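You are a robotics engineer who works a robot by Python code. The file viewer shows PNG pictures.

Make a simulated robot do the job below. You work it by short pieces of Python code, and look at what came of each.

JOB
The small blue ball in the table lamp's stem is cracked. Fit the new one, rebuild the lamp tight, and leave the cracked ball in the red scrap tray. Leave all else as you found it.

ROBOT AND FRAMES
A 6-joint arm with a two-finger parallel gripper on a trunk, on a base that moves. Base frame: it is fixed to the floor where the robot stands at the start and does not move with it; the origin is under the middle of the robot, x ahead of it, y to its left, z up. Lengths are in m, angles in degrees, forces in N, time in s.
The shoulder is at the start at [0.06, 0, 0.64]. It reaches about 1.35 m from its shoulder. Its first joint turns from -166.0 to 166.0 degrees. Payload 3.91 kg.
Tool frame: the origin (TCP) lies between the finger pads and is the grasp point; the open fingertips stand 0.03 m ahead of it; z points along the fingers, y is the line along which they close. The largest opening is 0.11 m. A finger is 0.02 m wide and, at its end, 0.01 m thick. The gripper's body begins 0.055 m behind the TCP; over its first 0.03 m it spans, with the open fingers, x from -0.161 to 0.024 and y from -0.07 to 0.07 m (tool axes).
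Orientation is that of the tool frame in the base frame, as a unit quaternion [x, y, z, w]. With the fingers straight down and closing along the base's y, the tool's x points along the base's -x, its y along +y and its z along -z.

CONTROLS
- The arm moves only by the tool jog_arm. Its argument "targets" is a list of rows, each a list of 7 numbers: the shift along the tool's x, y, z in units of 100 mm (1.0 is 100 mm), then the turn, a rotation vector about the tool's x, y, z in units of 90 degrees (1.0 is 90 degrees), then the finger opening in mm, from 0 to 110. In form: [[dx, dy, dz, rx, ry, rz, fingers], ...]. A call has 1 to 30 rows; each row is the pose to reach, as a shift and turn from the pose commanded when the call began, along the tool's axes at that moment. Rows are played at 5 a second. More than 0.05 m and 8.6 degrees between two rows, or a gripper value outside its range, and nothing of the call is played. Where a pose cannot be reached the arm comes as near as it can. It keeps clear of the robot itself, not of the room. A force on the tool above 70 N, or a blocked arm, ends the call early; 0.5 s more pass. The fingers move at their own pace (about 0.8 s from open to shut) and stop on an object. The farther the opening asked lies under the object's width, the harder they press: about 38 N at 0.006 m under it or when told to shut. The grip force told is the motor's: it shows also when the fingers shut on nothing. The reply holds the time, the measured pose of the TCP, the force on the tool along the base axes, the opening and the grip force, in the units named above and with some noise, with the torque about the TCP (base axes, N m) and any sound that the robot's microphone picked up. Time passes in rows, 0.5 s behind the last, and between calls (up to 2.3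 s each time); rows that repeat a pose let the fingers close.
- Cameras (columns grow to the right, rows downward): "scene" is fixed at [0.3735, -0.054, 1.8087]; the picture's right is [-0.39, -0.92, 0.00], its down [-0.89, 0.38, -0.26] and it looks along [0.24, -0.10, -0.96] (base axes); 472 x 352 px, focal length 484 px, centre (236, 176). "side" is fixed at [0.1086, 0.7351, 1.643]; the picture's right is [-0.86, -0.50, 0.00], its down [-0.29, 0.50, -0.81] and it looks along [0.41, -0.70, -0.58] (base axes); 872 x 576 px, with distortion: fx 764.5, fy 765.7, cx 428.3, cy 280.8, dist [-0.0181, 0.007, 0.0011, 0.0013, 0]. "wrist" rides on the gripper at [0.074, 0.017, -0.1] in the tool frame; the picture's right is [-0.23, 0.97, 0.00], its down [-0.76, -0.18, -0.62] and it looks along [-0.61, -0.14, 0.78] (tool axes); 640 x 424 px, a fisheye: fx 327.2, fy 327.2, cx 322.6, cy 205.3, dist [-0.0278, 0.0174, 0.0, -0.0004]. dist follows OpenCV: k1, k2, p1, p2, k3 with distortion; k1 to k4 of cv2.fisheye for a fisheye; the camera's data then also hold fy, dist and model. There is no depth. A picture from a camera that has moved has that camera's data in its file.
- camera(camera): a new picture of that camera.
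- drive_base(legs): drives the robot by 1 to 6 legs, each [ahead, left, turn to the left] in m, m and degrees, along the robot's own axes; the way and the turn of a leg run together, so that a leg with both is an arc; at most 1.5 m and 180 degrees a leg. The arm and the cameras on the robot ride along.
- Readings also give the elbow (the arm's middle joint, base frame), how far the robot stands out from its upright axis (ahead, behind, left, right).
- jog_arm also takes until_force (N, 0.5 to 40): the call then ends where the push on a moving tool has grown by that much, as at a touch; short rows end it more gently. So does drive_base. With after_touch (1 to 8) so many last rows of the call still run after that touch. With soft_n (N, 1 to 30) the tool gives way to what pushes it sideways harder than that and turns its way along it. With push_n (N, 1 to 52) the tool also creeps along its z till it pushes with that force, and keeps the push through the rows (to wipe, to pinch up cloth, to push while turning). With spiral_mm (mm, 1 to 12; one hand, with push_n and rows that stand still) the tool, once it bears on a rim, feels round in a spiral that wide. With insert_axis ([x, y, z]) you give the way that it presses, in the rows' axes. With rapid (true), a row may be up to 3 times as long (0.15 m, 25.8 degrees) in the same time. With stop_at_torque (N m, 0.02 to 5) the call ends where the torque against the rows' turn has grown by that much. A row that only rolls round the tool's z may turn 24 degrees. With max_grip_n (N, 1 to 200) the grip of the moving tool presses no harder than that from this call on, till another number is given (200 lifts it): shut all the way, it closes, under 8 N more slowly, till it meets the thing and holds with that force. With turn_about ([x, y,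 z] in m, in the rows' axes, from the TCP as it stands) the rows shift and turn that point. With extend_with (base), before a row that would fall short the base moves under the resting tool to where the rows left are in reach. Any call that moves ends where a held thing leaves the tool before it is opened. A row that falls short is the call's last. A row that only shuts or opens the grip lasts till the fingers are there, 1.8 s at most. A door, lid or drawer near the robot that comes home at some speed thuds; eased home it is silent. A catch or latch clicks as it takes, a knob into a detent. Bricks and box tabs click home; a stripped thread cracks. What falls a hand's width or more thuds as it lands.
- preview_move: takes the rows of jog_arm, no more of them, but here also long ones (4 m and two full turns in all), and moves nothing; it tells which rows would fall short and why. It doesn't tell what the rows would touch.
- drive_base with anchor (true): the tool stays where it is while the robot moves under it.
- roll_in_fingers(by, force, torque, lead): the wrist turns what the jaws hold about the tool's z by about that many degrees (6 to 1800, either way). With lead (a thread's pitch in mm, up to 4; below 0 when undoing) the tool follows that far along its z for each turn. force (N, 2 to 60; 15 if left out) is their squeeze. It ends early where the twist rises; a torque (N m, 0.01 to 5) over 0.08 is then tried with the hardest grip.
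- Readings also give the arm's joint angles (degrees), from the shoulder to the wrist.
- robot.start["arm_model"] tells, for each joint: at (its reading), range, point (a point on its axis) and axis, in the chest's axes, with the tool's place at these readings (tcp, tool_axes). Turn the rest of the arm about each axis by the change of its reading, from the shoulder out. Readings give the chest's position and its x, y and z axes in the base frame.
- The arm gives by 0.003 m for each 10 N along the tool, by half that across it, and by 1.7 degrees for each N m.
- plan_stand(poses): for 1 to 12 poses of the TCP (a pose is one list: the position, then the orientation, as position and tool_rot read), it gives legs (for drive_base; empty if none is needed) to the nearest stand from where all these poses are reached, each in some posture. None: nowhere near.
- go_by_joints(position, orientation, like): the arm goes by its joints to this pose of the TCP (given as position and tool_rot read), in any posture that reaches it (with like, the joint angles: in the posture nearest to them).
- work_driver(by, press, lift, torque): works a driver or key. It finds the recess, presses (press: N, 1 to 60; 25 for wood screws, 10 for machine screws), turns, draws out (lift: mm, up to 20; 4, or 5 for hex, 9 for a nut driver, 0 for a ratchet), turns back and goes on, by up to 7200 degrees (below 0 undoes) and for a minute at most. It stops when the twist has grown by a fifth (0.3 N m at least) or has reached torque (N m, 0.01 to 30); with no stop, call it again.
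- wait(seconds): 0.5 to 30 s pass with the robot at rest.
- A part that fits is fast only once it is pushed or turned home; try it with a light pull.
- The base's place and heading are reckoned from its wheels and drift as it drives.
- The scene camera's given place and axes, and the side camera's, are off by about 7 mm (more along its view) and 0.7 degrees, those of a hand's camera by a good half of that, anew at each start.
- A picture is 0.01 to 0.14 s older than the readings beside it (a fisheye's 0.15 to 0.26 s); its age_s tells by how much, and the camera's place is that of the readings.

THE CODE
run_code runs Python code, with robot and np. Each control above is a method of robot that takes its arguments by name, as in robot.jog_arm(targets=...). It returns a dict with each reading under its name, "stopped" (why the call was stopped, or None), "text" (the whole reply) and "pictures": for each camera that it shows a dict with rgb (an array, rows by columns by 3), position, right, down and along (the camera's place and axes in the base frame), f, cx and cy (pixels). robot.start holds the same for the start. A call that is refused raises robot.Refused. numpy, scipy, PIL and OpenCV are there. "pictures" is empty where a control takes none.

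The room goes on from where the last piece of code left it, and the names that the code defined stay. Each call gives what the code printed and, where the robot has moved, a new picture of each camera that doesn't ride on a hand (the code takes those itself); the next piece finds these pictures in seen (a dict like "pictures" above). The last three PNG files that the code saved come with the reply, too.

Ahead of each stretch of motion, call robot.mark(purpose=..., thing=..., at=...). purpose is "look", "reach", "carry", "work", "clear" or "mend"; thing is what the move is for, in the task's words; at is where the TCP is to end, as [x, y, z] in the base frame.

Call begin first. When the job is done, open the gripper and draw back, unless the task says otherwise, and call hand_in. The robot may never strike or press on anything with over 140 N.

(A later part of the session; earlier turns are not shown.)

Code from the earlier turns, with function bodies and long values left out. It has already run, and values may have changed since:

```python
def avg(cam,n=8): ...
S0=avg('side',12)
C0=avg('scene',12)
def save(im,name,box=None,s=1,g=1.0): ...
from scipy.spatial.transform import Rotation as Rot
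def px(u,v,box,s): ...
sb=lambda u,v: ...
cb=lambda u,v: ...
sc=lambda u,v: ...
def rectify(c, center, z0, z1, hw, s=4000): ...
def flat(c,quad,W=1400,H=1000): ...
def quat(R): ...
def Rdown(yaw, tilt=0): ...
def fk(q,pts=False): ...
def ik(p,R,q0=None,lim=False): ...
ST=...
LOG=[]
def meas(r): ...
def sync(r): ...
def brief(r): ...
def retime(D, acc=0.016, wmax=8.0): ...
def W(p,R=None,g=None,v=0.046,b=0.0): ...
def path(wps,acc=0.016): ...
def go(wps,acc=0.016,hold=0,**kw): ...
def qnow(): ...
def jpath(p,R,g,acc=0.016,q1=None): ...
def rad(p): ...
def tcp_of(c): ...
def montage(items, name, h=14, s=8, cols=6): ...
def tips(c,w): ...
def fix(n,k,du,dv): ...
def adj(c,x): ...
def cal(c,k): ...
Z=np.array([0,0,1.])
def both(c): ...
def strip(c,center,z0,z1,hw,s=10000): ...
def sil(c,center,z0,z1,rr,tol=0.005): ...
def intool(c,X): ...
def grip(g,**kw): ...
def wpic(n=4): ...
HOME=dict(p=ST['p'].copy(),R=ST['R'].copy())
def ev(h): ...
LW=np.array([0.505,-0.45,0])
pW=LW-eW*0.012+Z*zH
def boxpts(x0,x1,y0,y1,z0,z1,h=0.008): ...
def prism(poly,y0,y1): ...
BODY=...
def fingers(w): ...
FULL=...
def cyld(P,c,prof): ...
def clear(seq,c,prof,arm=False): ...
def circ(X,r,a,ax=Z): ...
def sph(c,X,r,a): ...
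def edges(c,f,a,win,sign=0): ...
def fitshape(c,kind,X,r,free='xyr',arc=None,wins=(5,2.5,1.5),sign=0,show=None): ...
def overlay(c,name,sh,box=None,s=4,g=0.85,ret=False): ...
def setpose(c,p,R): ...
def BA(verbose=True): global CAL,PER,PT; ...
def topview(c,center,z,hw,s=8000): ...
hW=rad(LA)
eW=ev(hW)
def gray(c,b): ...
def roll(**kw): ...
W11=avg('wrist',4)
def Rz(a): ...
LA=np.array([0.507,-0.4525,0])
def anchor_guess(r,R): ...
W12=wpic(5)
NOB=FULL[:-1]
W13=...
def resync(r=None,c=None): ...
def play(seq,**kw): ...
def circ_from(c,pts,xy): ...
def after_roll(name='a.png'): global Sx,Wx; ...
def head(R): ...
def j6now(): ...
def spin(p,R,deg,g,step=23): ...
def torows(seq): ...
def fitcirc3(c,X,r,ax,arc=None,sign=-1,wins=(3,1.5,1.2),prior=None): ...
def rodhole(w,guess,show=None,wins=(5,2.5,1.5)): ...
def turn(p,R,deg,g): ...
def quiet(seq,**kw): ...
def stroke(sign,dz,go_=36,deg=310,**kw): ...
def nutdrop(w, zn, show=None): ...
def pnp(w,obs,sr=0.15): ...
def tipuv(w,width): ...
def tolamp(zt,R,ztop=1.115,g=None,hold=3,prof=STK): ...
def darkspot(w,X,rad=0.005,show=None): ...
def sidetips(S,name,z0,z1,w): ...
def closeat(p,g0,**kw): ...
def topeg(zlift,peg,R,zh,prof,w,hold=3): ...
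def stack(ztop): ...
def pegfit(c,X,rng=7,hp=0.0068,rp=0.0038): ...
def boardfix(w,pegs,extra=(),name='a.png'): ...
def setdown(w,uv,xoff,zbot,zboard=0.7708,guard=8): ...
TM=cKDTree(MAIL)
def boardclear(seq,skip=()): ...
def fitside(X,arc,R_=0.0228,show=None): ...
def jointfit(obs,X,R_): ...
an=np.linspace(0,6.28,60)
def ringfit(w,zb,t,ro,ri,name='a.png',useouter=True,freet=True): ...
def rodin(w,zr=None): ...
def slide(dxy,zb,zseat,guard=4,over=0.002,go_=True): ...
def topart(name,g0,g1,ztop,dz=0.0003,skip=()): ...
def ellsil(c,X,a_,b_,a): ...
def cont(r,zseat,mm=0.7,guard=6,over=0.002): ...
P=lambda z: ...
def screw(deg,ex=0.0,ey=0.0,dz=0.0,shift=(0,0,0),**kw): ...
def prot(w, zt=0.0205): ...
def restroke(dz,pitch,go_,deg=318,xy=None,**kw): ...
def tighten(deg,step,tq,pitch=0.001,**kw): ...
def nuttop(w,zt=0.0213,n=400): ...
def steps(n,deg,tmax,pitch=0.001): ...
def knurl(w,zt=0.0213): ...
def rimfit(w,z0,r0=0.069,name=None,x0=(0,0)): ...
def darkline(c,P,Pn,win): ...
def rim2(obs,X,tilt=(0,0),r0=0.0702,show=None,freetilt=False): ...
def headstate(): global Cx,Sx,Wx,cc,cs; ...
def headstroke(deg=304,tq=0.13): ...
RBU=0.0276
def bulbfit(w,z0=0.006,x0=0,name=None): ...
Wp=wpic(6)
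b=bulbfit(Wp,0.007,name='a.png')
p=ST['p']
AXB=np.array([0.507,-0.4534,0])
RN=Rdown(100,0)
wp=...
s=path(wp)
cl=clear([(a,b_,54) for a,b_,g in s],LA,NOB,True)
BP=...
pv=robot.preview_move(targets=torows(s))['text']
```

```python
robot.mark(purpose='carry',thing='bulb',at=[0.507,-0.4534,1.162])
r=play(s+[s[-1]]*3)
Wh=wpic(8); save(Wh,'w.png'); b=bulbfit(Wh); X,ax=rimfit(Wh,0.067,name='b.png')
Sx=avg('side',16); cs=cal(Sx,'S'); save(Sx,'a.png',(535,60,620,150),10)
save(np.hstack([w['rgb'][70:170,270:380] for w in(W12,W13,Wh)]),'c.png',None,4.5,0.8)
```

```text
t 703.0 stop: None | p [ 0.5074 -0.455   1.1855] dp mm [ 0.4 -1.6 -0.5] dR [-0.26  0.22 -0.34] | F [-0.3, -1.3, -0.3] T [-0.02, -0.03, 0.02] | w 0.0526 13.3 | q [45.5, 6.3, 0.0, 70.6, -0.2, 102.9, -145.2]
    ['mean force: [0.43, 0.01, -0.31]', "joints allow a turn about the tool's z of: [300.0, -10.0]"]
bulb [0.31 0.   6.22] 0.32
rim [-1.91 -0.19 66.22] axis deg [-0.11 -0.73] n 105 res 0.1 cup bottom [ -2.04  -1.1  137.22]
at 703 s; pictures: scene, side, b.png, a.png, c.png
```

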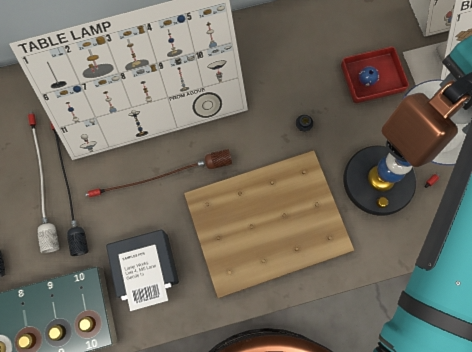

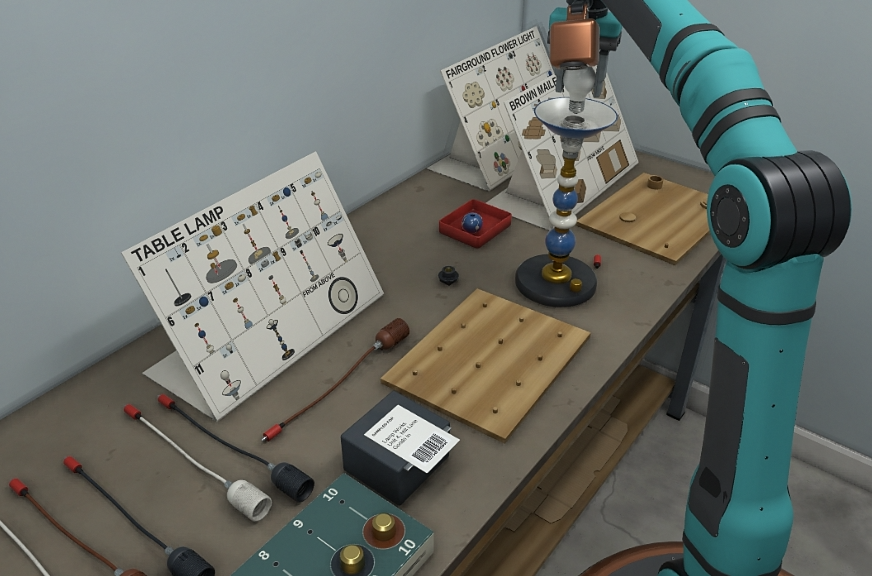

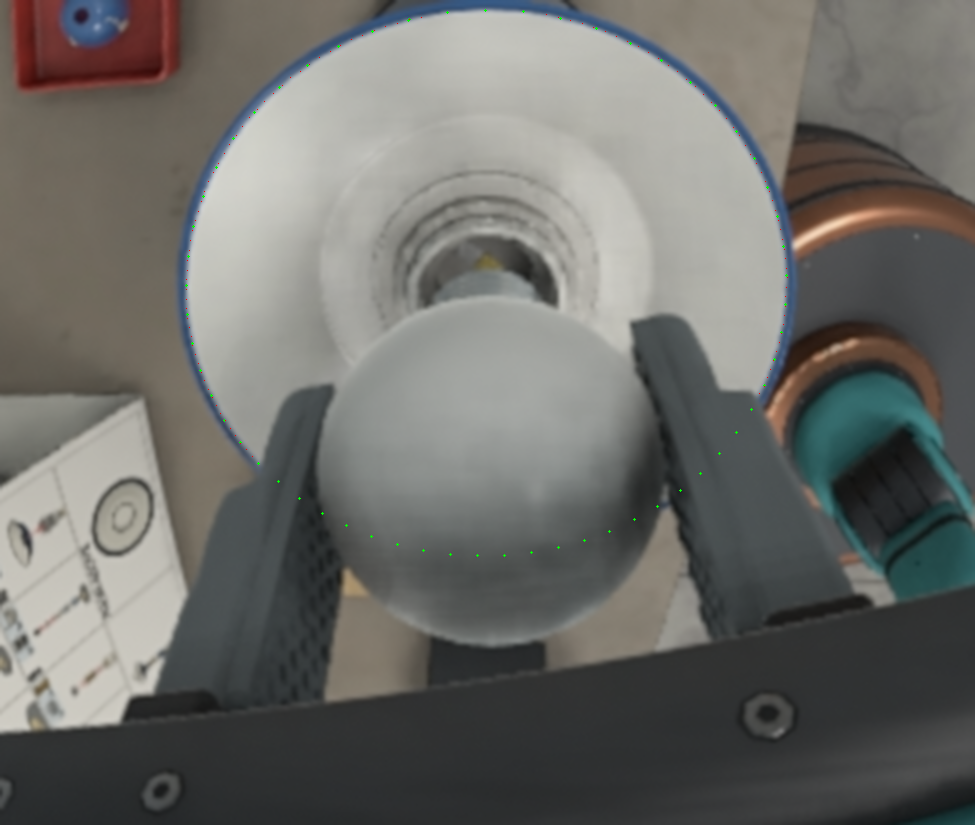

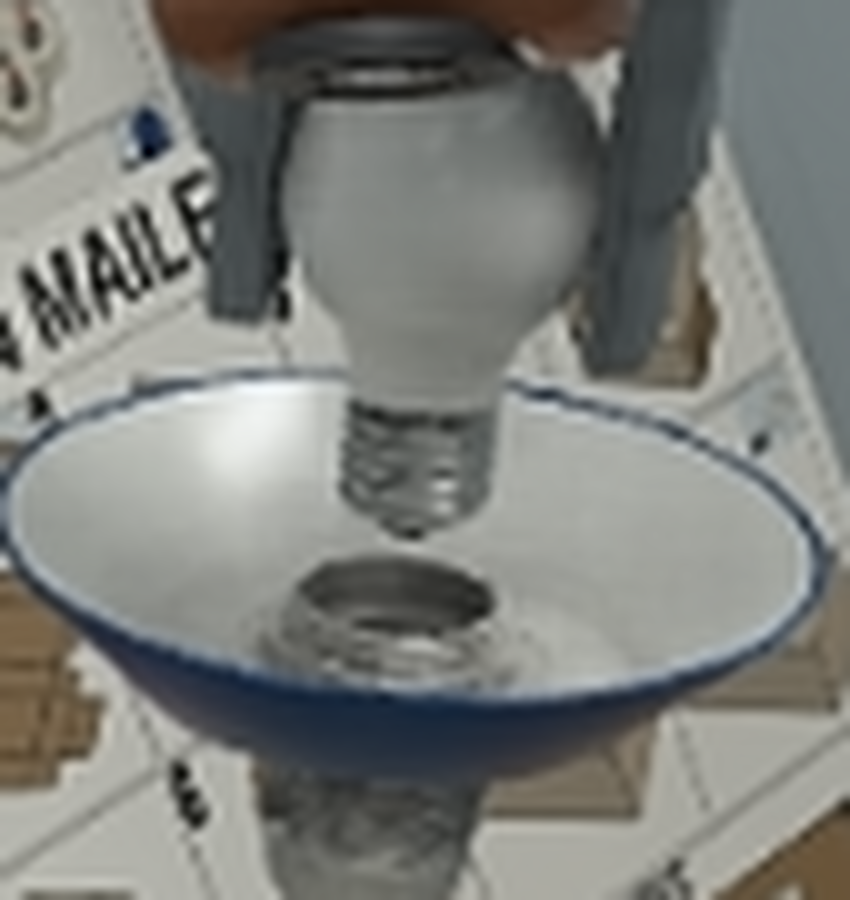

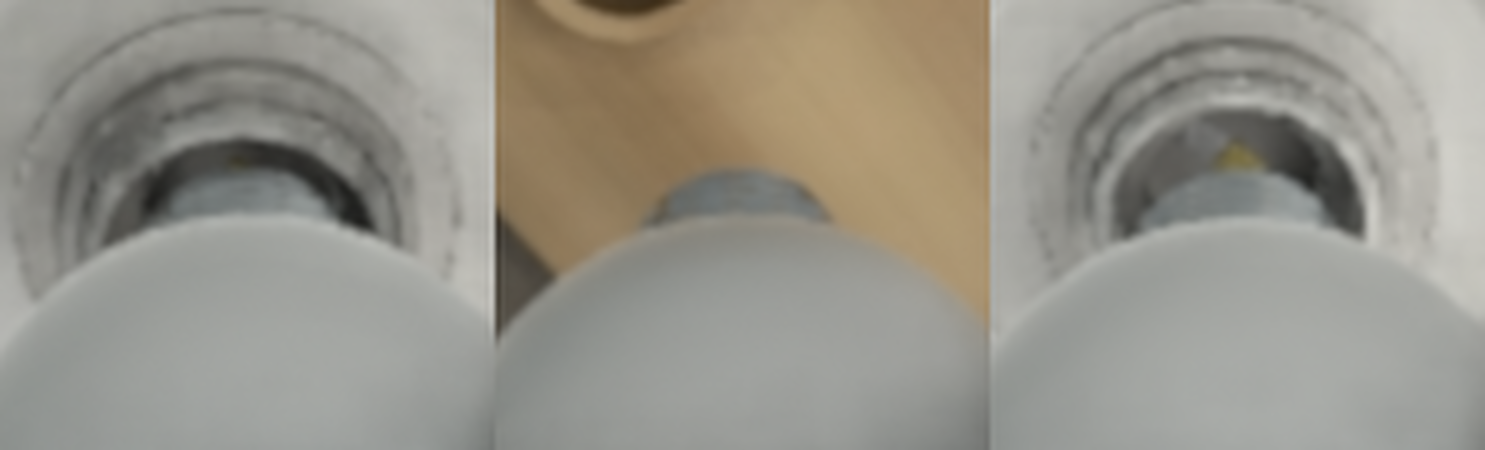

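```python
p=ST['p']+ST['R']@np.array([-0.0021,-0.00035,0]); z0=p[2]; R=ST['R']
r=play([(p-Z*d,R,0) for d in(0.003,0.008,0.012,0.016,0.019,0.021,0.023,0.025,0.027,0.029)],until_force=2.5); print('sank',z0-ST['p'][2])
Wx=wpic(8); b=bulbfit(Wx); X,ax=rimfit(Wx,0.0662-(z0-ST['p'][2]))
Sx=avg('side',12); save(Sx,'a.png',(535,60,620,150),10); save(np.hstack([w['rgb'][70:170,270:380] for w in(W11,W12,Wx)]),'c.png',None,4.5,0.8)
```

```text
t 705.4 stop: stopped in row 10: the force on the tool changed by as much as was asked; the commanded pose now lies on the row's line, as far along as the tool got | p [ 0.5074 -0.4521  1.1626] dp mm [ 0.4 -0.8  5.6] dR [-0.34  0.13 -0.34] | F [1.9, -1.2, -1.3] T [-0.05, 0.04, 0.05] | w 0.0526 13.5 | q [45.2, 5.3, 0.0, 74.3, -0.3, 100.1, -145.0]
    ["joints allow a turn about the tool's z of: [310.0, -20.0]", "stopped in row 10: the force on the tool changed by as much as was asked; the commanded pose now lies on the row's line, as far along as the tool got"]
sank 0.023399999999999865
bulb [0.42 0.09 6.2 ] 0.26
rim [ 0.34  0.09 42.08] axis deg [ 0.45 -0.22] n 108 res 0.1 cup bottom [  0.9   -0.19 113.08]
at 705 s; pictures: scene, side, a.png, c.png
```

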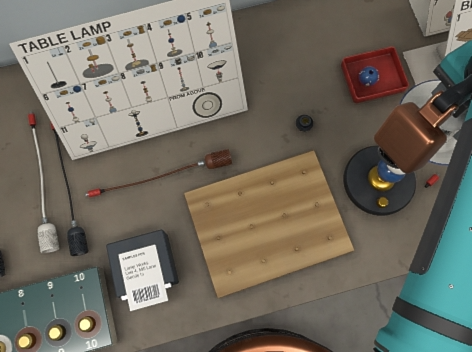

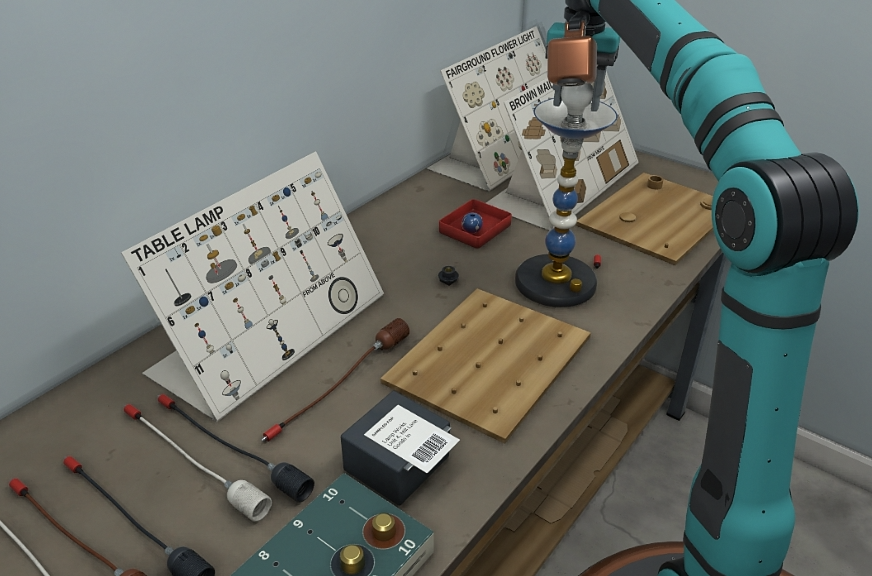

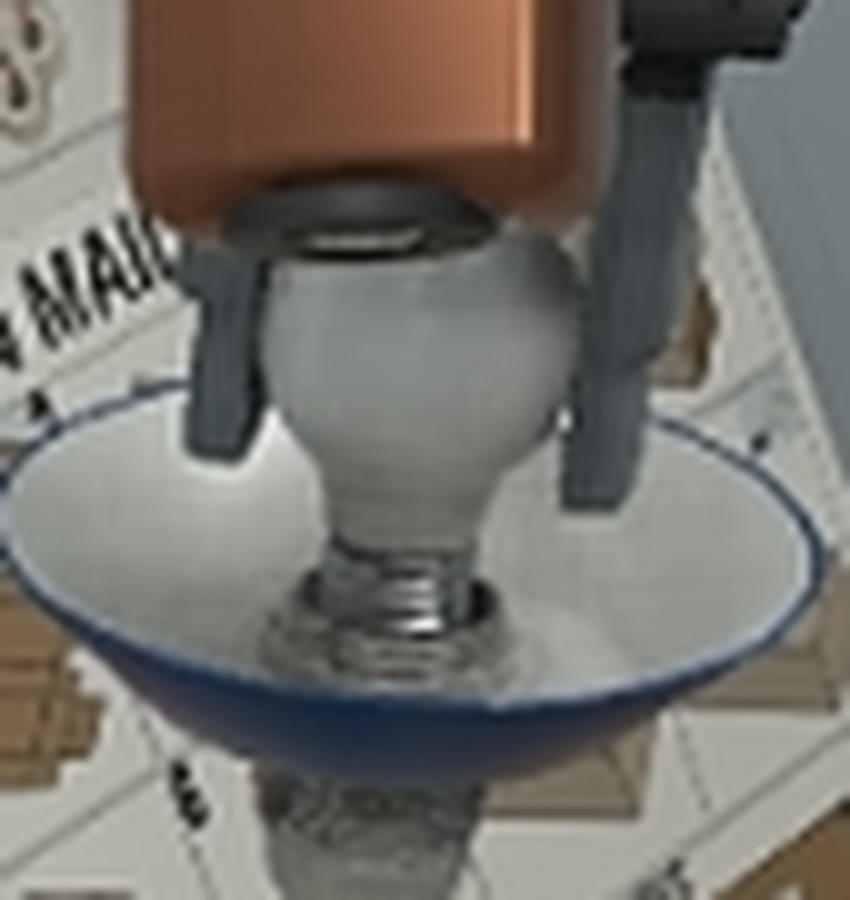

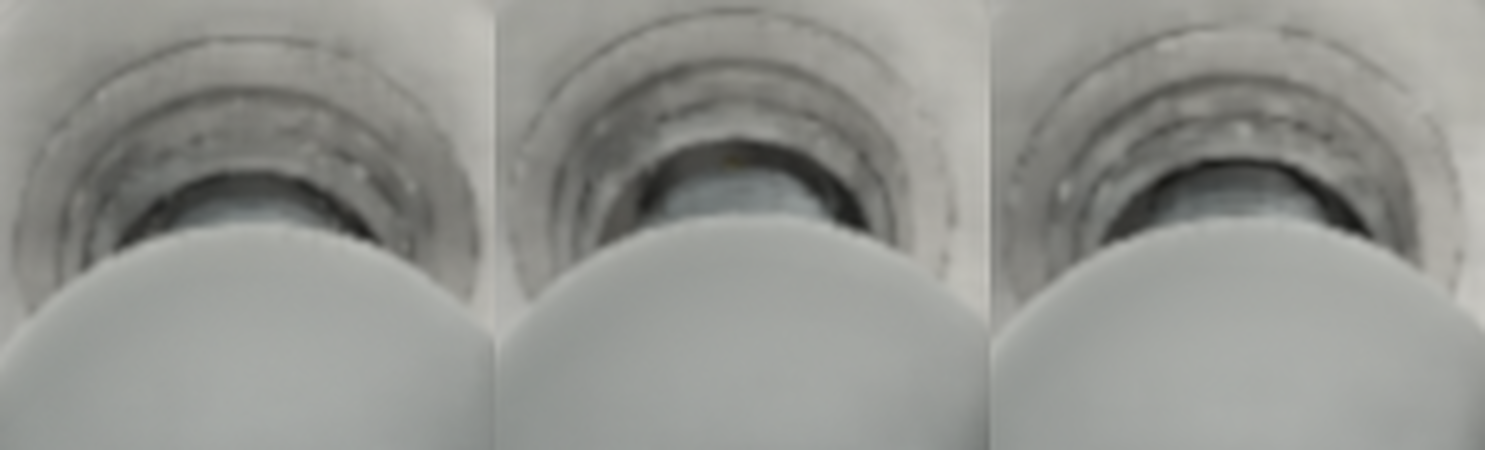

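```python
robot.mark(purpose='work',thing='bulb',at=[0.507,-0.453,1.150])
r=screw(294,0.0003,0.0,dz=0.0022,shift=(0.0002,-0.0001,0),push_n=3,stop_at_torque=0.12)
def bulbstate(z):
    global Wx
    Wx=wpic(5); b=bulbfit(Wx); X,ax=rimfit(Wx,z); print('globe over rim',round((X[2]-b[2])*1000,1)); return b,X
b,X=bulbstate(0.0395)
```

```text
t 710.0 stop: None | p [ 0.507  -0.4513  1.1589] dp mm [ 0.1  0.3 -1.5] dR [-0.33  0.16 -0.7 ] | F [0.9, -3.7, 2.7] T [-0.14, -0.01, -0.04] | w 0.0526 13.5 | q [45.3, 5.2, 0.0, 74.8, -0.3, 99.6, 149.3]
    ["joints allow a turn about the tool's z of: [20.0, -320.0]"]
   F tool [ 1.8  3.4 -2.7]
bulb [0.36 0.26 6.22] 0.19
rim [ 0.16  0.09 39.11] axis deg [ 0.12 -0.23] n 117 res 0.1 cup bottom [  0.31  -0.19 110.11]
globe over rim 32.9
at 710 s; pictures: scene, side
```

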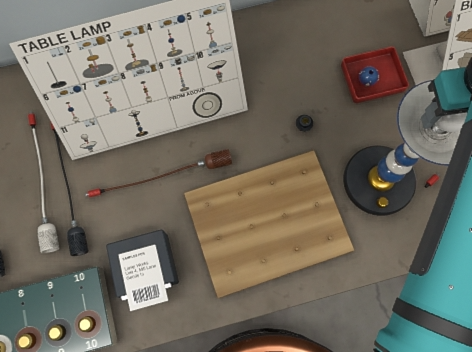

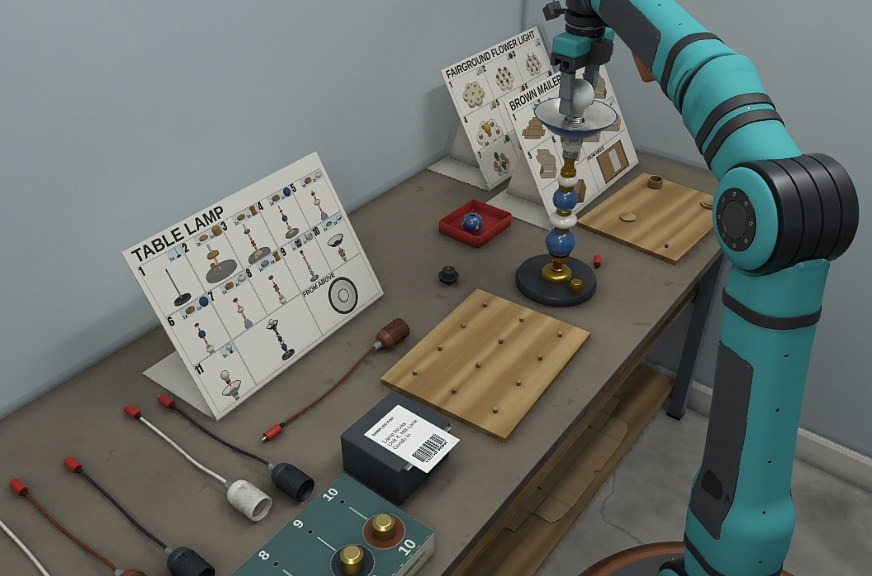

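```python
def bulbstroke(zr,deg=294,tq=0.1):
    r=quiet([(ST['p'],ST['R'],64)]); w=wpic(4); b=bulbfit(w); X,ax=rimfit(w,zr)
    p=ST['p']+ST['R']@np.array([(b[0]+X[0])/2*0.7,((b[1]+X[1])/2-0.0001)*0.7,b[2]-0.0062]); R=ST['R']
    s=[(p,R,64)]+turn(p,R,-deg,64); s+=[(p,s[-1][1],0)]; quiet(s)
    return screw(deg,dz=0.0036*deg/360,stop_at_torque=tq)
for k in range(3):
    zr=X[2]; r=bulbstroke(zr); b,X=bulbstate(zr-0.0028)
    if r['stopped'] or np.linalg.norm(r['force'][:2])>5.5: break
```

```text
t 710.7 None p [0.5064, -0.4514, 1.1578] F [0.9, -0.8, -0.3] T [-0.02, 0.01, -0.01] w 0.0639 j6 149.1 []
bulb [1.08 0.85 5.92] 0.33
rim [ 1.05  1.04 38.66] axis deg [ 0.2  -0.04] n 116 res 0.09 cup bottom [  1.3    1.   109.66]
t 714.8 None p [0.5072, -0.4522, 1.1584] F [0.7, -1.8, 1.3] T [-0.03, 0.03, 0.01] w 0.053 j6 -145.3 []
t 718.1 stop: None | p [ 0.5084 -0.4535  1.1566] dp mm [ 0.9 -1.2 -1.1] dR [-0.31  0.27 -0.25] | F [2.0, -1.3, 1.5] T [0.02, 0.03, -0.02] | w 0.053 14.5 | q [45.3, 5.3, 0.0, 75.0, -0.3, 99.5, 148.9]
    ["joints allow a turn about the tool's z of: [20.0, -320.0]"]
   F tool [ 2.3  0.8 -1.5]
bulb [-0.74  0.2   5.71] 0.31
rim [-0.76  0.09 35.69] axis deg [ 0.54 -0.35] n 123 res 0.09 cup bottom [ -0.09  -0.35 106.69]
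globe over rim 30.0
t 719.0 None p [0.5076, -0.4526, 1.1546] F [-0.7, 0.0, 0.6] T [0.02, 0.0, 0.02] w 0.0642 j6 149.0 []
bulb [0.04 0.6  5.79] 0.31
rim [-0.13  0.43 35.59] axis deg [ 0.11 -0.42] n 123 res 0.1 cup bottom [  0.01  -0.1  106.59]
t 723.0 None p [0.5066, -0.4543, 1.1557] F [-1.1, 0.2, 1.1] T [-0.08, 0.02, 0.0] w 0.0532 j6 -145.2 []
t 726.2 stop: None | p [ 0.5063 -0.4526  1.153 ] dp mm [-1.1  0.  -2.2] dR [-0.44  0.17 -0.14] | F [2.5, -1.3, 1.6] T [-0.03, 0.03, -0.01] | w 0.0531 13.0 | q [45.3, 5.1, 0.0, 75.5, -0.4, 99.1, 148.8]
    ["joints allow a turn about the tool's z of: [20.0, -320.0]"]
   F tool [ 2.7  0.7 -1.6]
bulb [-0.43  0.23  6.13] 0.2
rim [-0.38 -0.08 33.06] axis deg [ 0.6 -0.7] n 128 res 0.1 cup bottom [  0.36  -0.96 104.05]
globe over rim 26.9
t 727.0 None p [0.506, -0.4526, 1.153] F [0.4, 0.1, -0.1] T [-0.01, 0.01, -0.03] w 0.0641 j6 148.9 []
bulb [0.22 0.77 6.3 ] 0.25
rim [ 0.43  0.57 32.71] axis deg [ 0.55 -0.76] n 125 res 0.1 cup bottom [  1.1   -0.36 103.7 ]
t 731.0 None p [0.5066, -0.4531, 1.1527] F [-2.3, -0.2, 0.4] T [-0.04, 0.01, -0.02] w 0.0535 j6 -145.2 []
t 733.6 stop: stopped in row 11: the torque grew by the amount asked; the commanded pose is now the measured one | p [ 0.5068 -0.4537  1.1516] dp mm [-0.7 -0.6 -1.5] dR [-0.34 -0.13 -0.28] | F [1.2, -1.7, 1.3] T [-0.09, -0.04, -0.04] | w 0.0535 13.9 | q [45.4, 5.0, 0.0, 75.9, 0.0, 98.6, 56.7]
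    ["joints allow a turn about the tool's z of: [110.0, -220.0]", 'stopped in row 11: the torque grew by the amount asked; the commanded pose is now the measured one']
   F tool [-1.4  1.5 -1.3]
bulb [0.27 0.13 6.38] 0.22
rim [ 0.34  0.03 30.72] axis deg [ 0.45 -0.56] n 138 res 0.1 cup bottom [  0.9   -0.67 101.72]
globe over rim 24.3
at 734 s; pictures: scene, side
```

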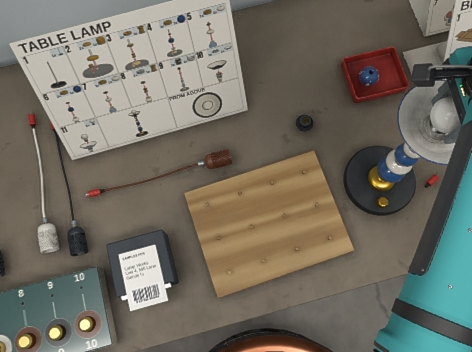

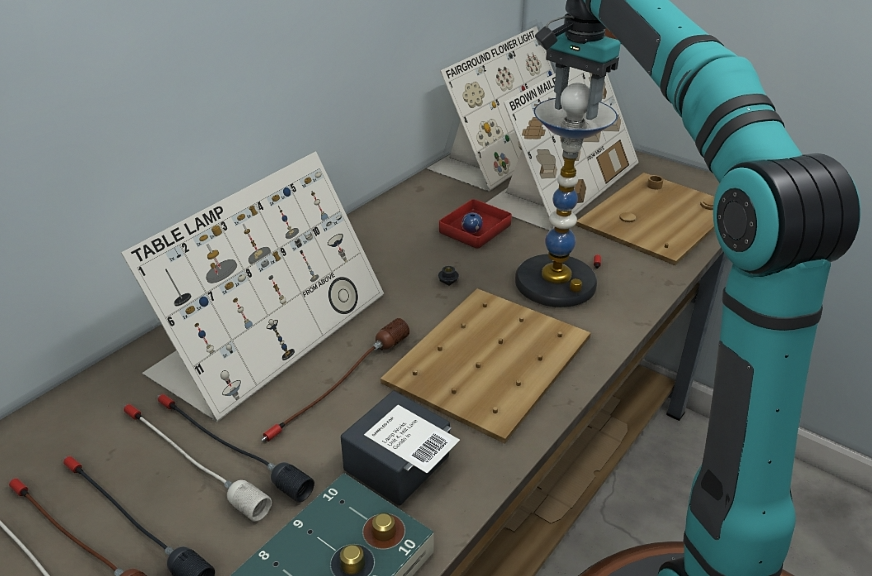

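```python
r=steps(9,4,0.21,pitch=0.0036); b,X=bulbstate(0.0305)
```

```text
t 734.3 None p [0.5071, -0.4536, 1.1516] F [-2.0, -0.6, 1.4] T [-0.12, 0.02, 0.08] w 0.0535 j6 59.3 []
t 735.3 None p [0.5073, -0.4535, 1.1515] F [-2.7, 0.0, 1.1] T [-0.04, 0.07, 0.1] w 0.0535 j6 63.1 []
t 736.1 None p [0.5069, -0.4534, 1.1515] F [0.7, 0.3, 1.7] T [0.0, -0.06, 0.12] w 0.0535 j6 67.1 []
t 736.9 None p [0.5067, -0.4537, 1.1515] F [-1.1, -0.7, 1.4] T [-0.04, 0.02, 0.24] w 0.0535 j6 70.8 []
bulb [0.24 0.11 6.43] 0.18
rim [ 0.07  0.01 30.66] axis deg [-0.04 -0.57] n 141 res 0.1 cup bottom [  0.02  -0.7  101.66]
globe over rim 24.2
at 737 s; pictures: scene, side
```

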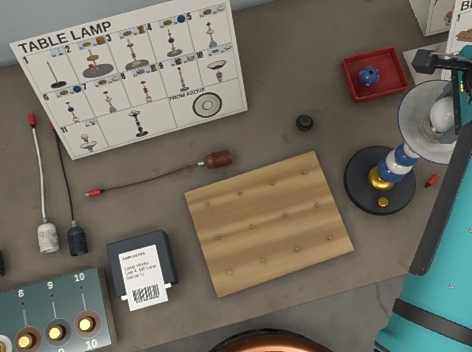

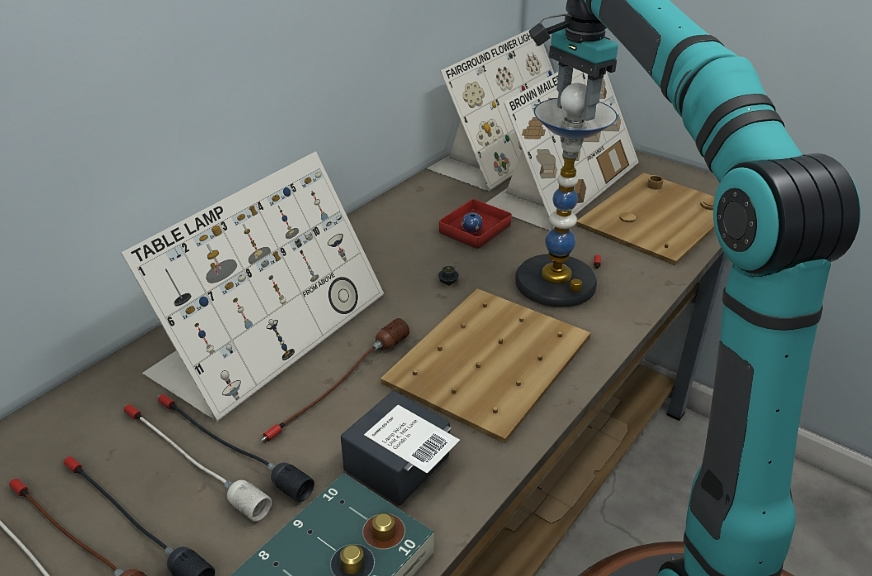

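```python
robot.mark(purpose='clear',thing='bulb',at=[0.507,-0.453,1.222])
r=grip(76); resync(r)
for l in LOG:
    if l['t']<46: print(l['t'],l['position'],l['force'],l['wrist_torque'],l['gripper_width'],l['gripper_force'],l['joint angles'],l['stopped'])
print(HOME,pW,hW,LW,eW)
save(S0,'a.png',(380,30,720,330),3); save(C0,'b.png',(270,0,472,230),4)
```

```text
t 737.5 stop: None | p [ 0.5066 -0.4533  1.151 ] dp mm [-0.9 -0.2 -1.9] dR [ 0.02 -0.26  1.24] | F [0.8, -0.5, 0.8] T [-0.02, 0.0, 0.01] | w 0.0764 0.0 | q [45.6, 5.1, 0.0, 75.9, 0.2, 98.7, 71.1]
    ['mean force: [-0.63, -0.38, 0.4]', "joints allow a turn about the tool's z of: [100.0, -240.0]"]
resync [ 0.5069 -0.4541  1.1511] diff [-0.7  1.5 -0.1] lean [ 0.17 -0.01] head -116.6
3.5 [0.4688, -0.3574, 1.0185] [0.2, 0.0, 0.0] [0.0, 0.0, 0.03] 0.07 0.1 [41.1, -14.4, 0.0, 111.7, -0.3, 54.7, 0.1] None
6.8 [0.8347, -0.3377, 1.0258] [-0.2, -0.5, 0.7] [0.03, -0.01, -0.05] 0.0598 0.1 [23.6, 7.4, 0.0, 107.8, -0.5, -25.2, 0.3] None
8.9 [0.9074, -0.3637, 1.0246] [-0.2, 0.5, -0.7] [0.01, -0.04, -0.01] 0.05 0.0 [23.3, 14.4, 0.0, 98.8, 0.3, -23.1, -0.4] None
9.7 [0.904, -0.3674, 1.0243] [-0.6, 0.6, -0.9] [0.05, -0.01, 0.0] 0.05 0.1 [23.5, 14.3, 0.0, 98.9, -0.4, -23.1, 0.3] None
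10.5 [0.9039, -0.3678, 1.0244] [-0.4, -2.8, 0.3] [-0.01, 0.0, -0.04] 0.0221 37.9 [23.5, 14.3, 0.0, 98.9, -0.1, -23.1, 0.0] None
12.4 [0.9045, -0.3668, 1.0381] [0.6, -0.2, -28.5] [0.15, 0.33, -0.04] 0.0165 38.0 [23.5, 13.6, 0.0, 98.1, -0.3, -21.5, 0.3] None
18.8 [0.4969, -0.4412, 1.046] [-1.2, -0.3, -29.3] [0.35, 0.35, -0.01] 0.0165 38.3 [45.4, -14.9, 0.0, 128.4, 0.0, -23.5, 0.2] None
20.3 [0.4948, -0.4406, 1.0276] [-0.2, 0.2, -29.6] [0.33, 0.31, 0.02] 0.0165 38.1 [45.5, -14.2, 0.0, 129.8, -0.2, -25.7, 0.4] None
21.4 [0.4968, -0.4413, 1.028] [1.0, -1.4, -23.4] [0.3, 0.36, 0.01] 0.0165 38.2 [45.4, -14.1, 0.0, 129.9, 0.0, -25.8, 0.1] None
23.5 [0.4963, -0.4421, 1.0246] [-0.6, -0.7, -0.2] [0.0, 0.02, 0.0] 0.076 0.1 [45.4, -13.9, 0.0, 130.0, 0.1, -26.1, 0.0] None
27.4 [0.5048, -0.4506, 1.2227] [0.6, -0.3, 0.9] [0.01, -0.01, 0.01] 0.076 0.1 [45.4, 7.2, 0.0, 65.3, -0.2, 107.4, -0.3] None
28.9 [0.5097, -0.4551, 1.1516] [0.4, 0.1, 0.7] [-0.01, -0.03, 0.03] 0.076 0.1 [45.4, 5.5, 0.0, 75.3, -0.2, 99.1, -0.2] None
30.1 [0.5078, -0.4529, 1.1518] [-0.1, 0.0, 0.1] [0.01, -0.01, -0.01] 0.0622 0.1 [45.4, 5.4, 0.0, 75.4, -0.2, 99.2, -0.2] None
{'p': array([ 0.9053, -0.3671,  1.0249]), 'R': array([[-0.    ,  0.3982,  0.9173],
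       [ 0.    ,  0.9173, -0.3982],
       [-1.    ,  0.    , -0.    ]])} [ 0.4966 -0.4415  1.0249] -45.35539682127785 [ 0.505 -0.45   0.   ] [ 0.7027 -0.7115  0.    ]
at 738 s; pictures: scene, side, a.png, b.png
```

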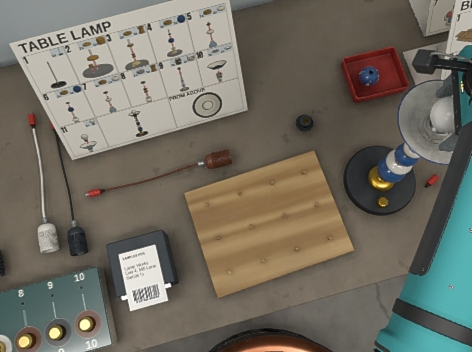

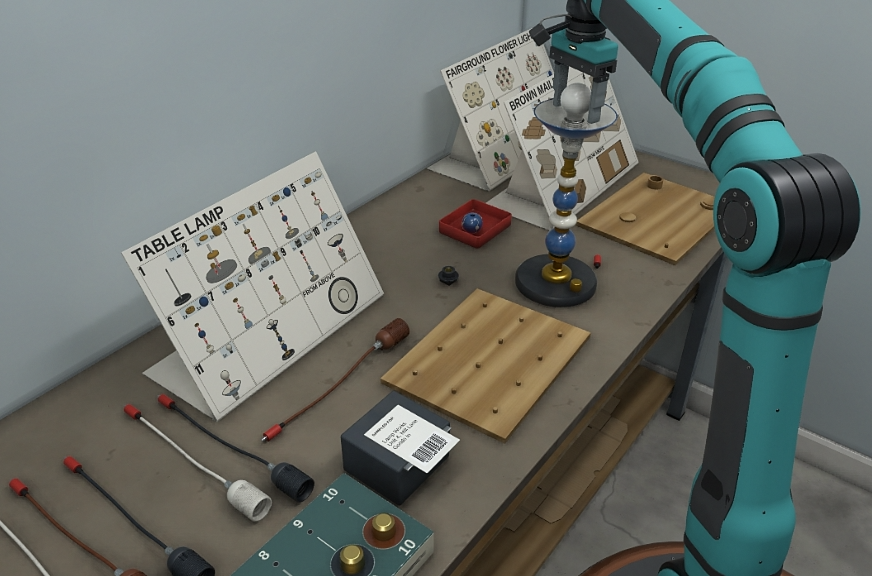

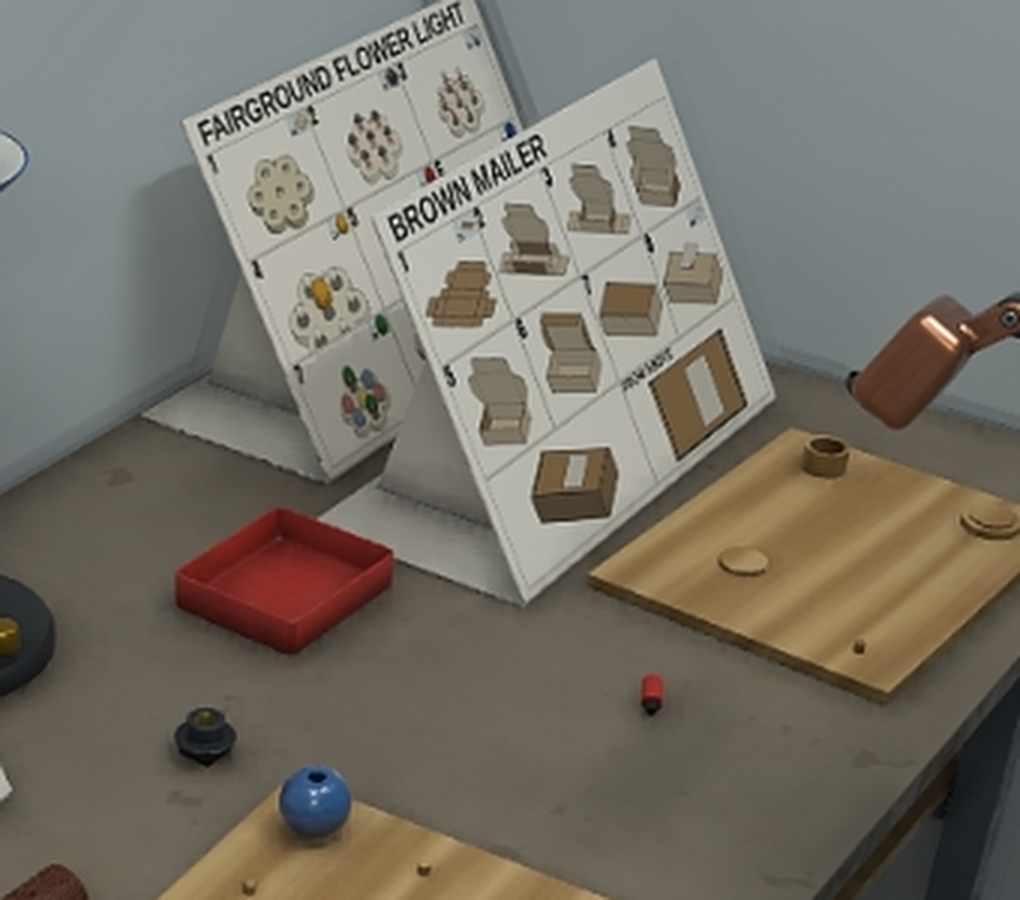

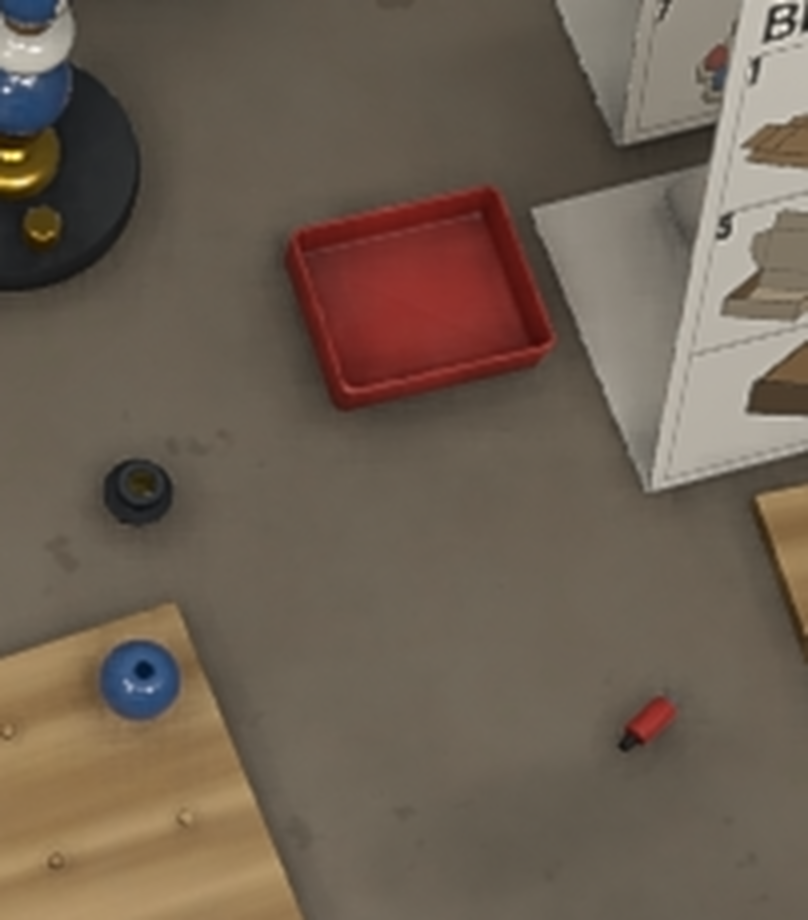

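```python
Ls=np.degrees([meas(l)[1][:2,2] for l in LOG[-6:]]); print(np.round(Ls,2))
hd=-45.4-ST['last']['joint angles'][6]-(ST['last']['joint angles'][0]-45.4); print(hd)
ST['R']=Rot.from_rotvec(np.radians([-0.1,-0.1,0])).as_matrix()@Rdown(-116.7,0)
AXL=np.array([0.507,-0.4532,0]); e=ev(-45.4); pG=AXL-e*0.0147+Z*1.0266; RG=Rdown(-45.4,90)
wp=[W(AXL+Z*1.222,Rdown(-65,0),b=0.02),W(AXL-e*.135+Z*1.20,Rdown(-45.4,35),b=.07),W(pG-e*0.10+Z*.005,Rdown(-45.4,85),g=60,b=.05),W(pG-e*0.03,RG,g=52,v=0.03)]
s=path(wp); cl=clear(s,LA,FULL,True); print(len(s)); print(cl)
print(robot.preview_move(targets=torows(s[:30]))['text'])
```

```text
[[ 0.13 -0.34]
 [ 0.03 -0.41]
 [ 0.07 -0.09]
 [ 0.22 -0.13]
 [ 0.16 -0.04]
 [ 0.26  0.02]]
-116.7
26
[[ 32  38  47  58  69  79  85  89  93  96  97  96  98 105 113 121 126 118 106  95  93  92  86  67  49  44]
 [  2   8  11  11  11  11  11  11  13  15  16  15  22  39  55  51  45  36  29  25  31  40  42  28  15  11]
 [436 442 451 462 473 483 489 493 497 500 499 494 486 477 459 431 399 364 325 281 241 209 181 161 156 155]
 [117 122 130 140 149 156 161 166 170 176 181 186 191 199 207 213 218 210 199 189 186 185 178 160 141 135]]
every row is in reach
at 738 s; pictures: scene, side
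```

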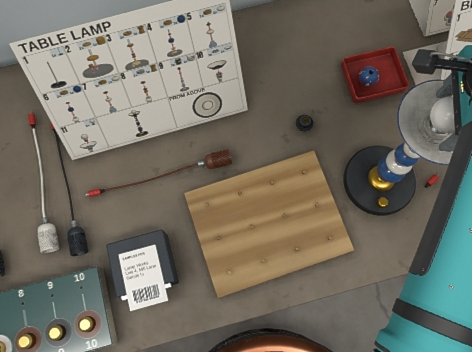

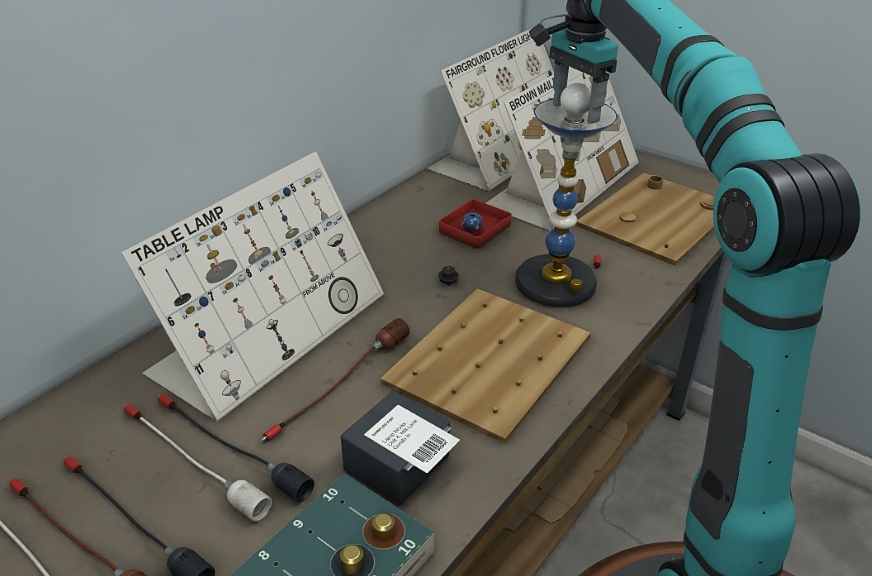

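```python
robot.mark(purpose='reach',thing='table lamp',at=[float(x) for x in pG])
r=play(s+[s[-1]]*3)
Wp=wpic(6); save(Wp,'w.png'); c=cal(Wp,'W'); print(Wp['rep'][0])
for k in['W3','W4','W5','W6','W7','W8']:
    w=globals()[k]; print(k,tcp_of(w)[0],np.round(tcp_of(w)[1][:,2],2))
save(np.hstack([globals()[k]['rgb'][60:260,240:410] for k in['W3','W4','W5','W6']]+[Wp['rgb'][60:260,240:410]]),'a.png',None,1.8)
```

```text
t 742.8 stop: None | p [ 0.4264 -0.3684  1.0622] dp mm [-49.2  53.   35.6] dR [10.02  9.63 -0.02] | F [0.3, 0.6, -0.8] T [0.01, 0.02, -0.03] | w 0.0603 0.0 | q [45.1, -26.6, 0.0, 129.5, -11.3, 1.0, 11.6]
    ["out of reach, approached as far as the arm can: row 22 (row 22: the arm can't take that pose from this posture; short by 0.004 m and 1.0 degrees)", "joints allow a turn about the tool's z of: [210.0, -260.0]"]
[ 0.4276 -0.3687  1.0643]
W3 [ 0.9086 -0.3634  1.025 ] [ 0.92 -0.4  -0.  ]
W4 [ 0.9042 -0.3675  1.0257] [ 0.92 -0.4  -0.  ]
W5 [ 0.9053 -0.3671  1.0249] [ 0.92 -0.4  -0.  ]
W6 [ 0.9053 -0.3671  1.0389] [ 0.92 -0.4  -0.  ]
W7 [ 0.4966 -0.4415  1.0239] [ 0.7  -0.71  0.  ]
W8 [ 0.505 -0.45   1.222] [ 0. -0. -1.]
at 743 s; pictures: scene, side, w.png, a.png
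```

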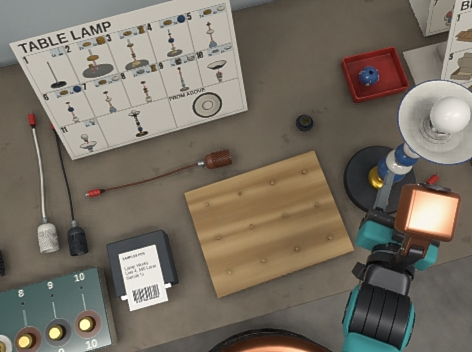

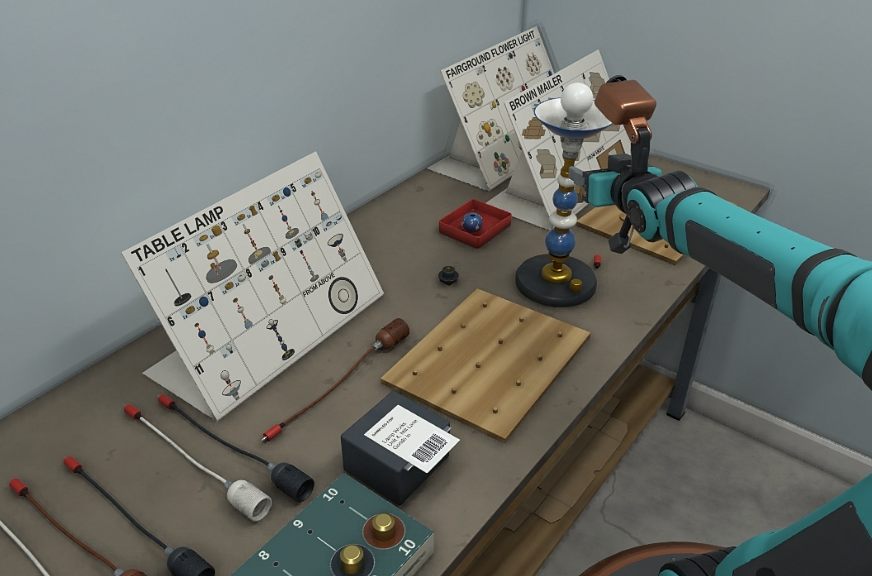

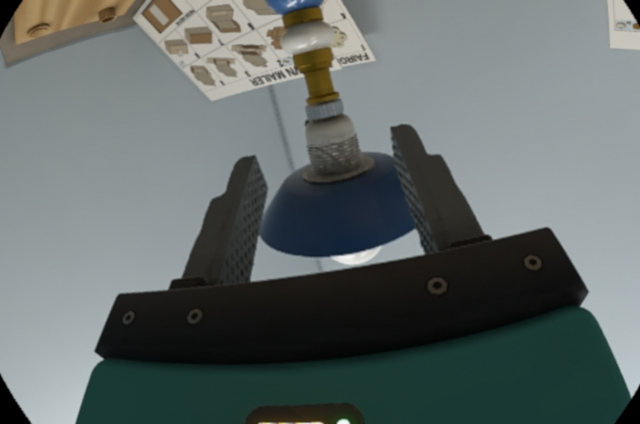

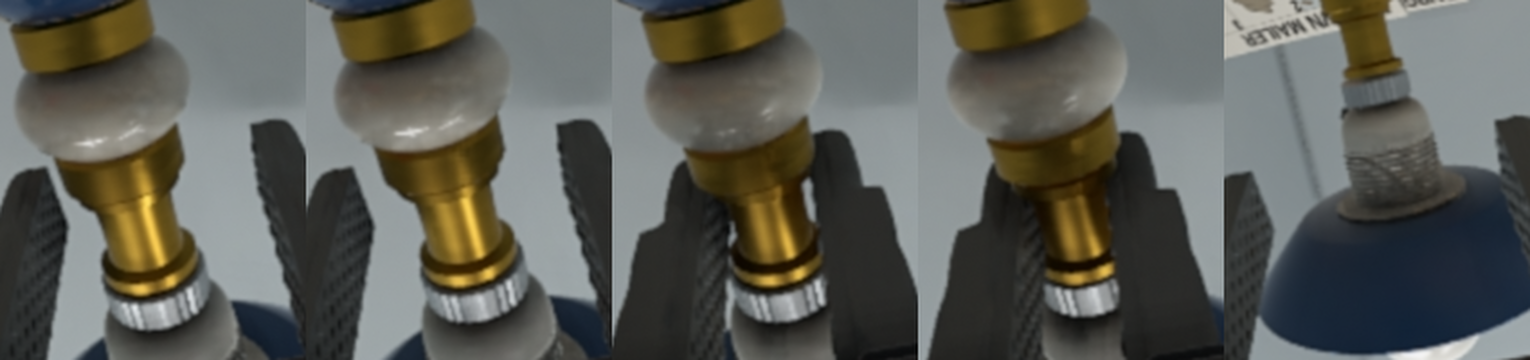

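```python
print(r['text']); pm,Rm=meas(r)
for i in(20,21,22): print(i,s[i][0],np.round(np.degrees(Rot.from_matrix(Rm@s[i][1].T).as_rotvec()),2))
# what is the commanded pose now? ask the preview about a null row
print(robot.preview_move(targets=[[0,0,0,0,0,0,60]])['text'])
```

```text
t: 742.8
position: [0.4264, -0.3684, 1.0622]
tool_rot: [0.305, 0.726, -0.237, 0.569]
force: [0.3, 0.6, -0.8]
wrist_torque: [0.01, 0.02, -0.03]
gripper_width: 0.0603
gripper_force: 0.0
joint angles: [45.1, -26.6, 0.0, 129.5, -11.3, 1.0, 11.6]
elbow: [-0.1011, 0.1593, 1.1913]
out of reach, approached as far as the arm can: row 22 (row 22: the arm can't take that pose from this posture; short by 0.004 m and 1.0 degrees)
joints allow a turn about the tool's z of: [210.0, -260.0]
robot x, y, heading: [-0.0021, 0.0008, -0.2]
stands out: [0.477, 0.305, 0.305, 0.419]
chest position: [0.0608, -0.0006, 0.6394]
chest axes: [[1.0, 0.0, -0.0009], [0.0, 1.0, 0.0], [0.0009, 0.0, 1.0]]
20 [ 0.4225 -0.3676  1.0785] [-3.47 -3.66 -0.05]
21 [ 0.4265 -0.3715  1.0587] [ 0.83  0.58 -0.04]
22 [ 0.4357 -0.3809  1.0412] [ 4.95  4.64 -0.03]
every row is in reach
at 743 s; pictures: scene, side
```

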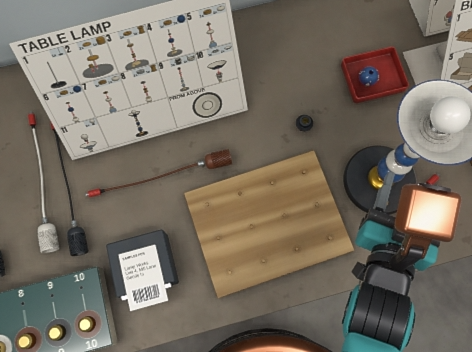

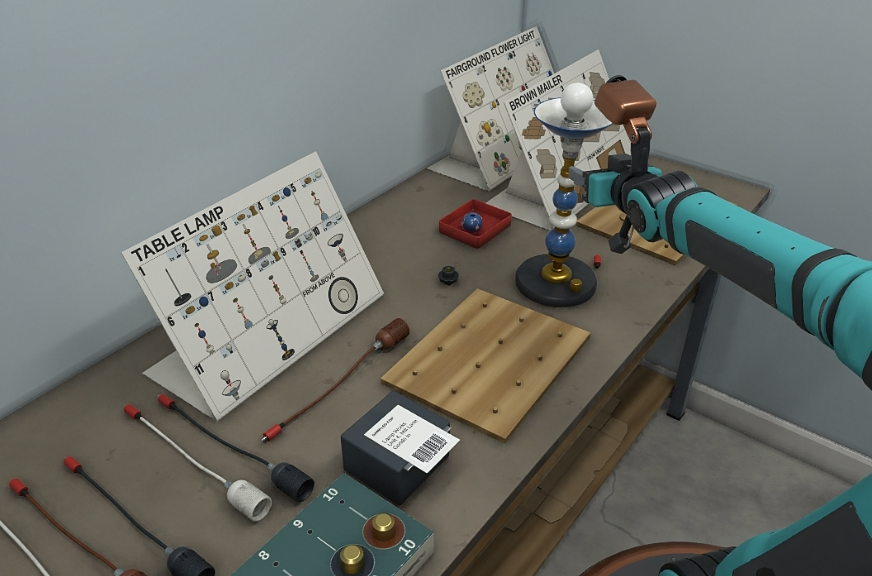

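```python
pr,Rr=Wp['rep']; ST['p']=(pm+pr)/2; ST['R']=Rot.from_matrix([Rm,Rr]).mean().as_matrix(); ST['g']=60; ST['last']=r
wp=[W(pG-e*0.075+Z*.004,Rdown(-45.4,87),g=56,b=.025),W(pG-e*0.03,RG,g=52,v=0.03)]
s=path(wp); cl=clear(s,LA,FULL,True); print(len(s)); print(cl)
q=qnow()
for a,b_,g in s: q,_=ik(a,b_,q); print(np.round(q,1))
pv=robot.preview_move(targets=torows(s))['text']; print(pv); assert 'every row' in pv
r=play(s+[s[-1]]*3)
Wp=wpic(6); save(Wp,'w.png'); c=cal(Wp,'W'); print(Wp['rep'][0])
```

```text
6
[[ 91  86  80  63  49  44]
 [ 38  38  40  24  14  11]
 [209 192 174 160 156 155]
 [184 178 171 157 140 135]]
[ 45.1 -26.  130.1  12.7  -1.4 -12.5]
[ 45.2 -24.9 131.9   1.4  -7.9  -1.2]
[ 45.3 -22.9 133.4   0.2 -15.3  -0.2]
[ 45.4 -20.  133.6  -0.1 -21.8   0.1]
[ 45.4 -17.6 132.7  -0.1 -24.7   0.1]
[ 45.4 -16.7 132.3  -0.1 -25.6   0.1]
every row is in reach
t 744.6 stop: None | p [ 0.4757 -0.4204  1.0278] dp mm [0.1 1.  1.2] dR [ 0.18  0.01 -0.01] | F [0.1, -0.1, -0.2] T [0.0, 0.0, -0.01] | w 0.052 0.0 | q [45.4, -17.1, 0.0, 132.2, 0.1, -25.1, 0.1]
    ['mean force: [0.15, -0.41, -0.05]', "joints allow a turn about the tool's z of: [170.0, -170.0]"]
[ 0.4761 -0.4208  1.0283]
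at 745 s; pictures: scene, side, w.png
```

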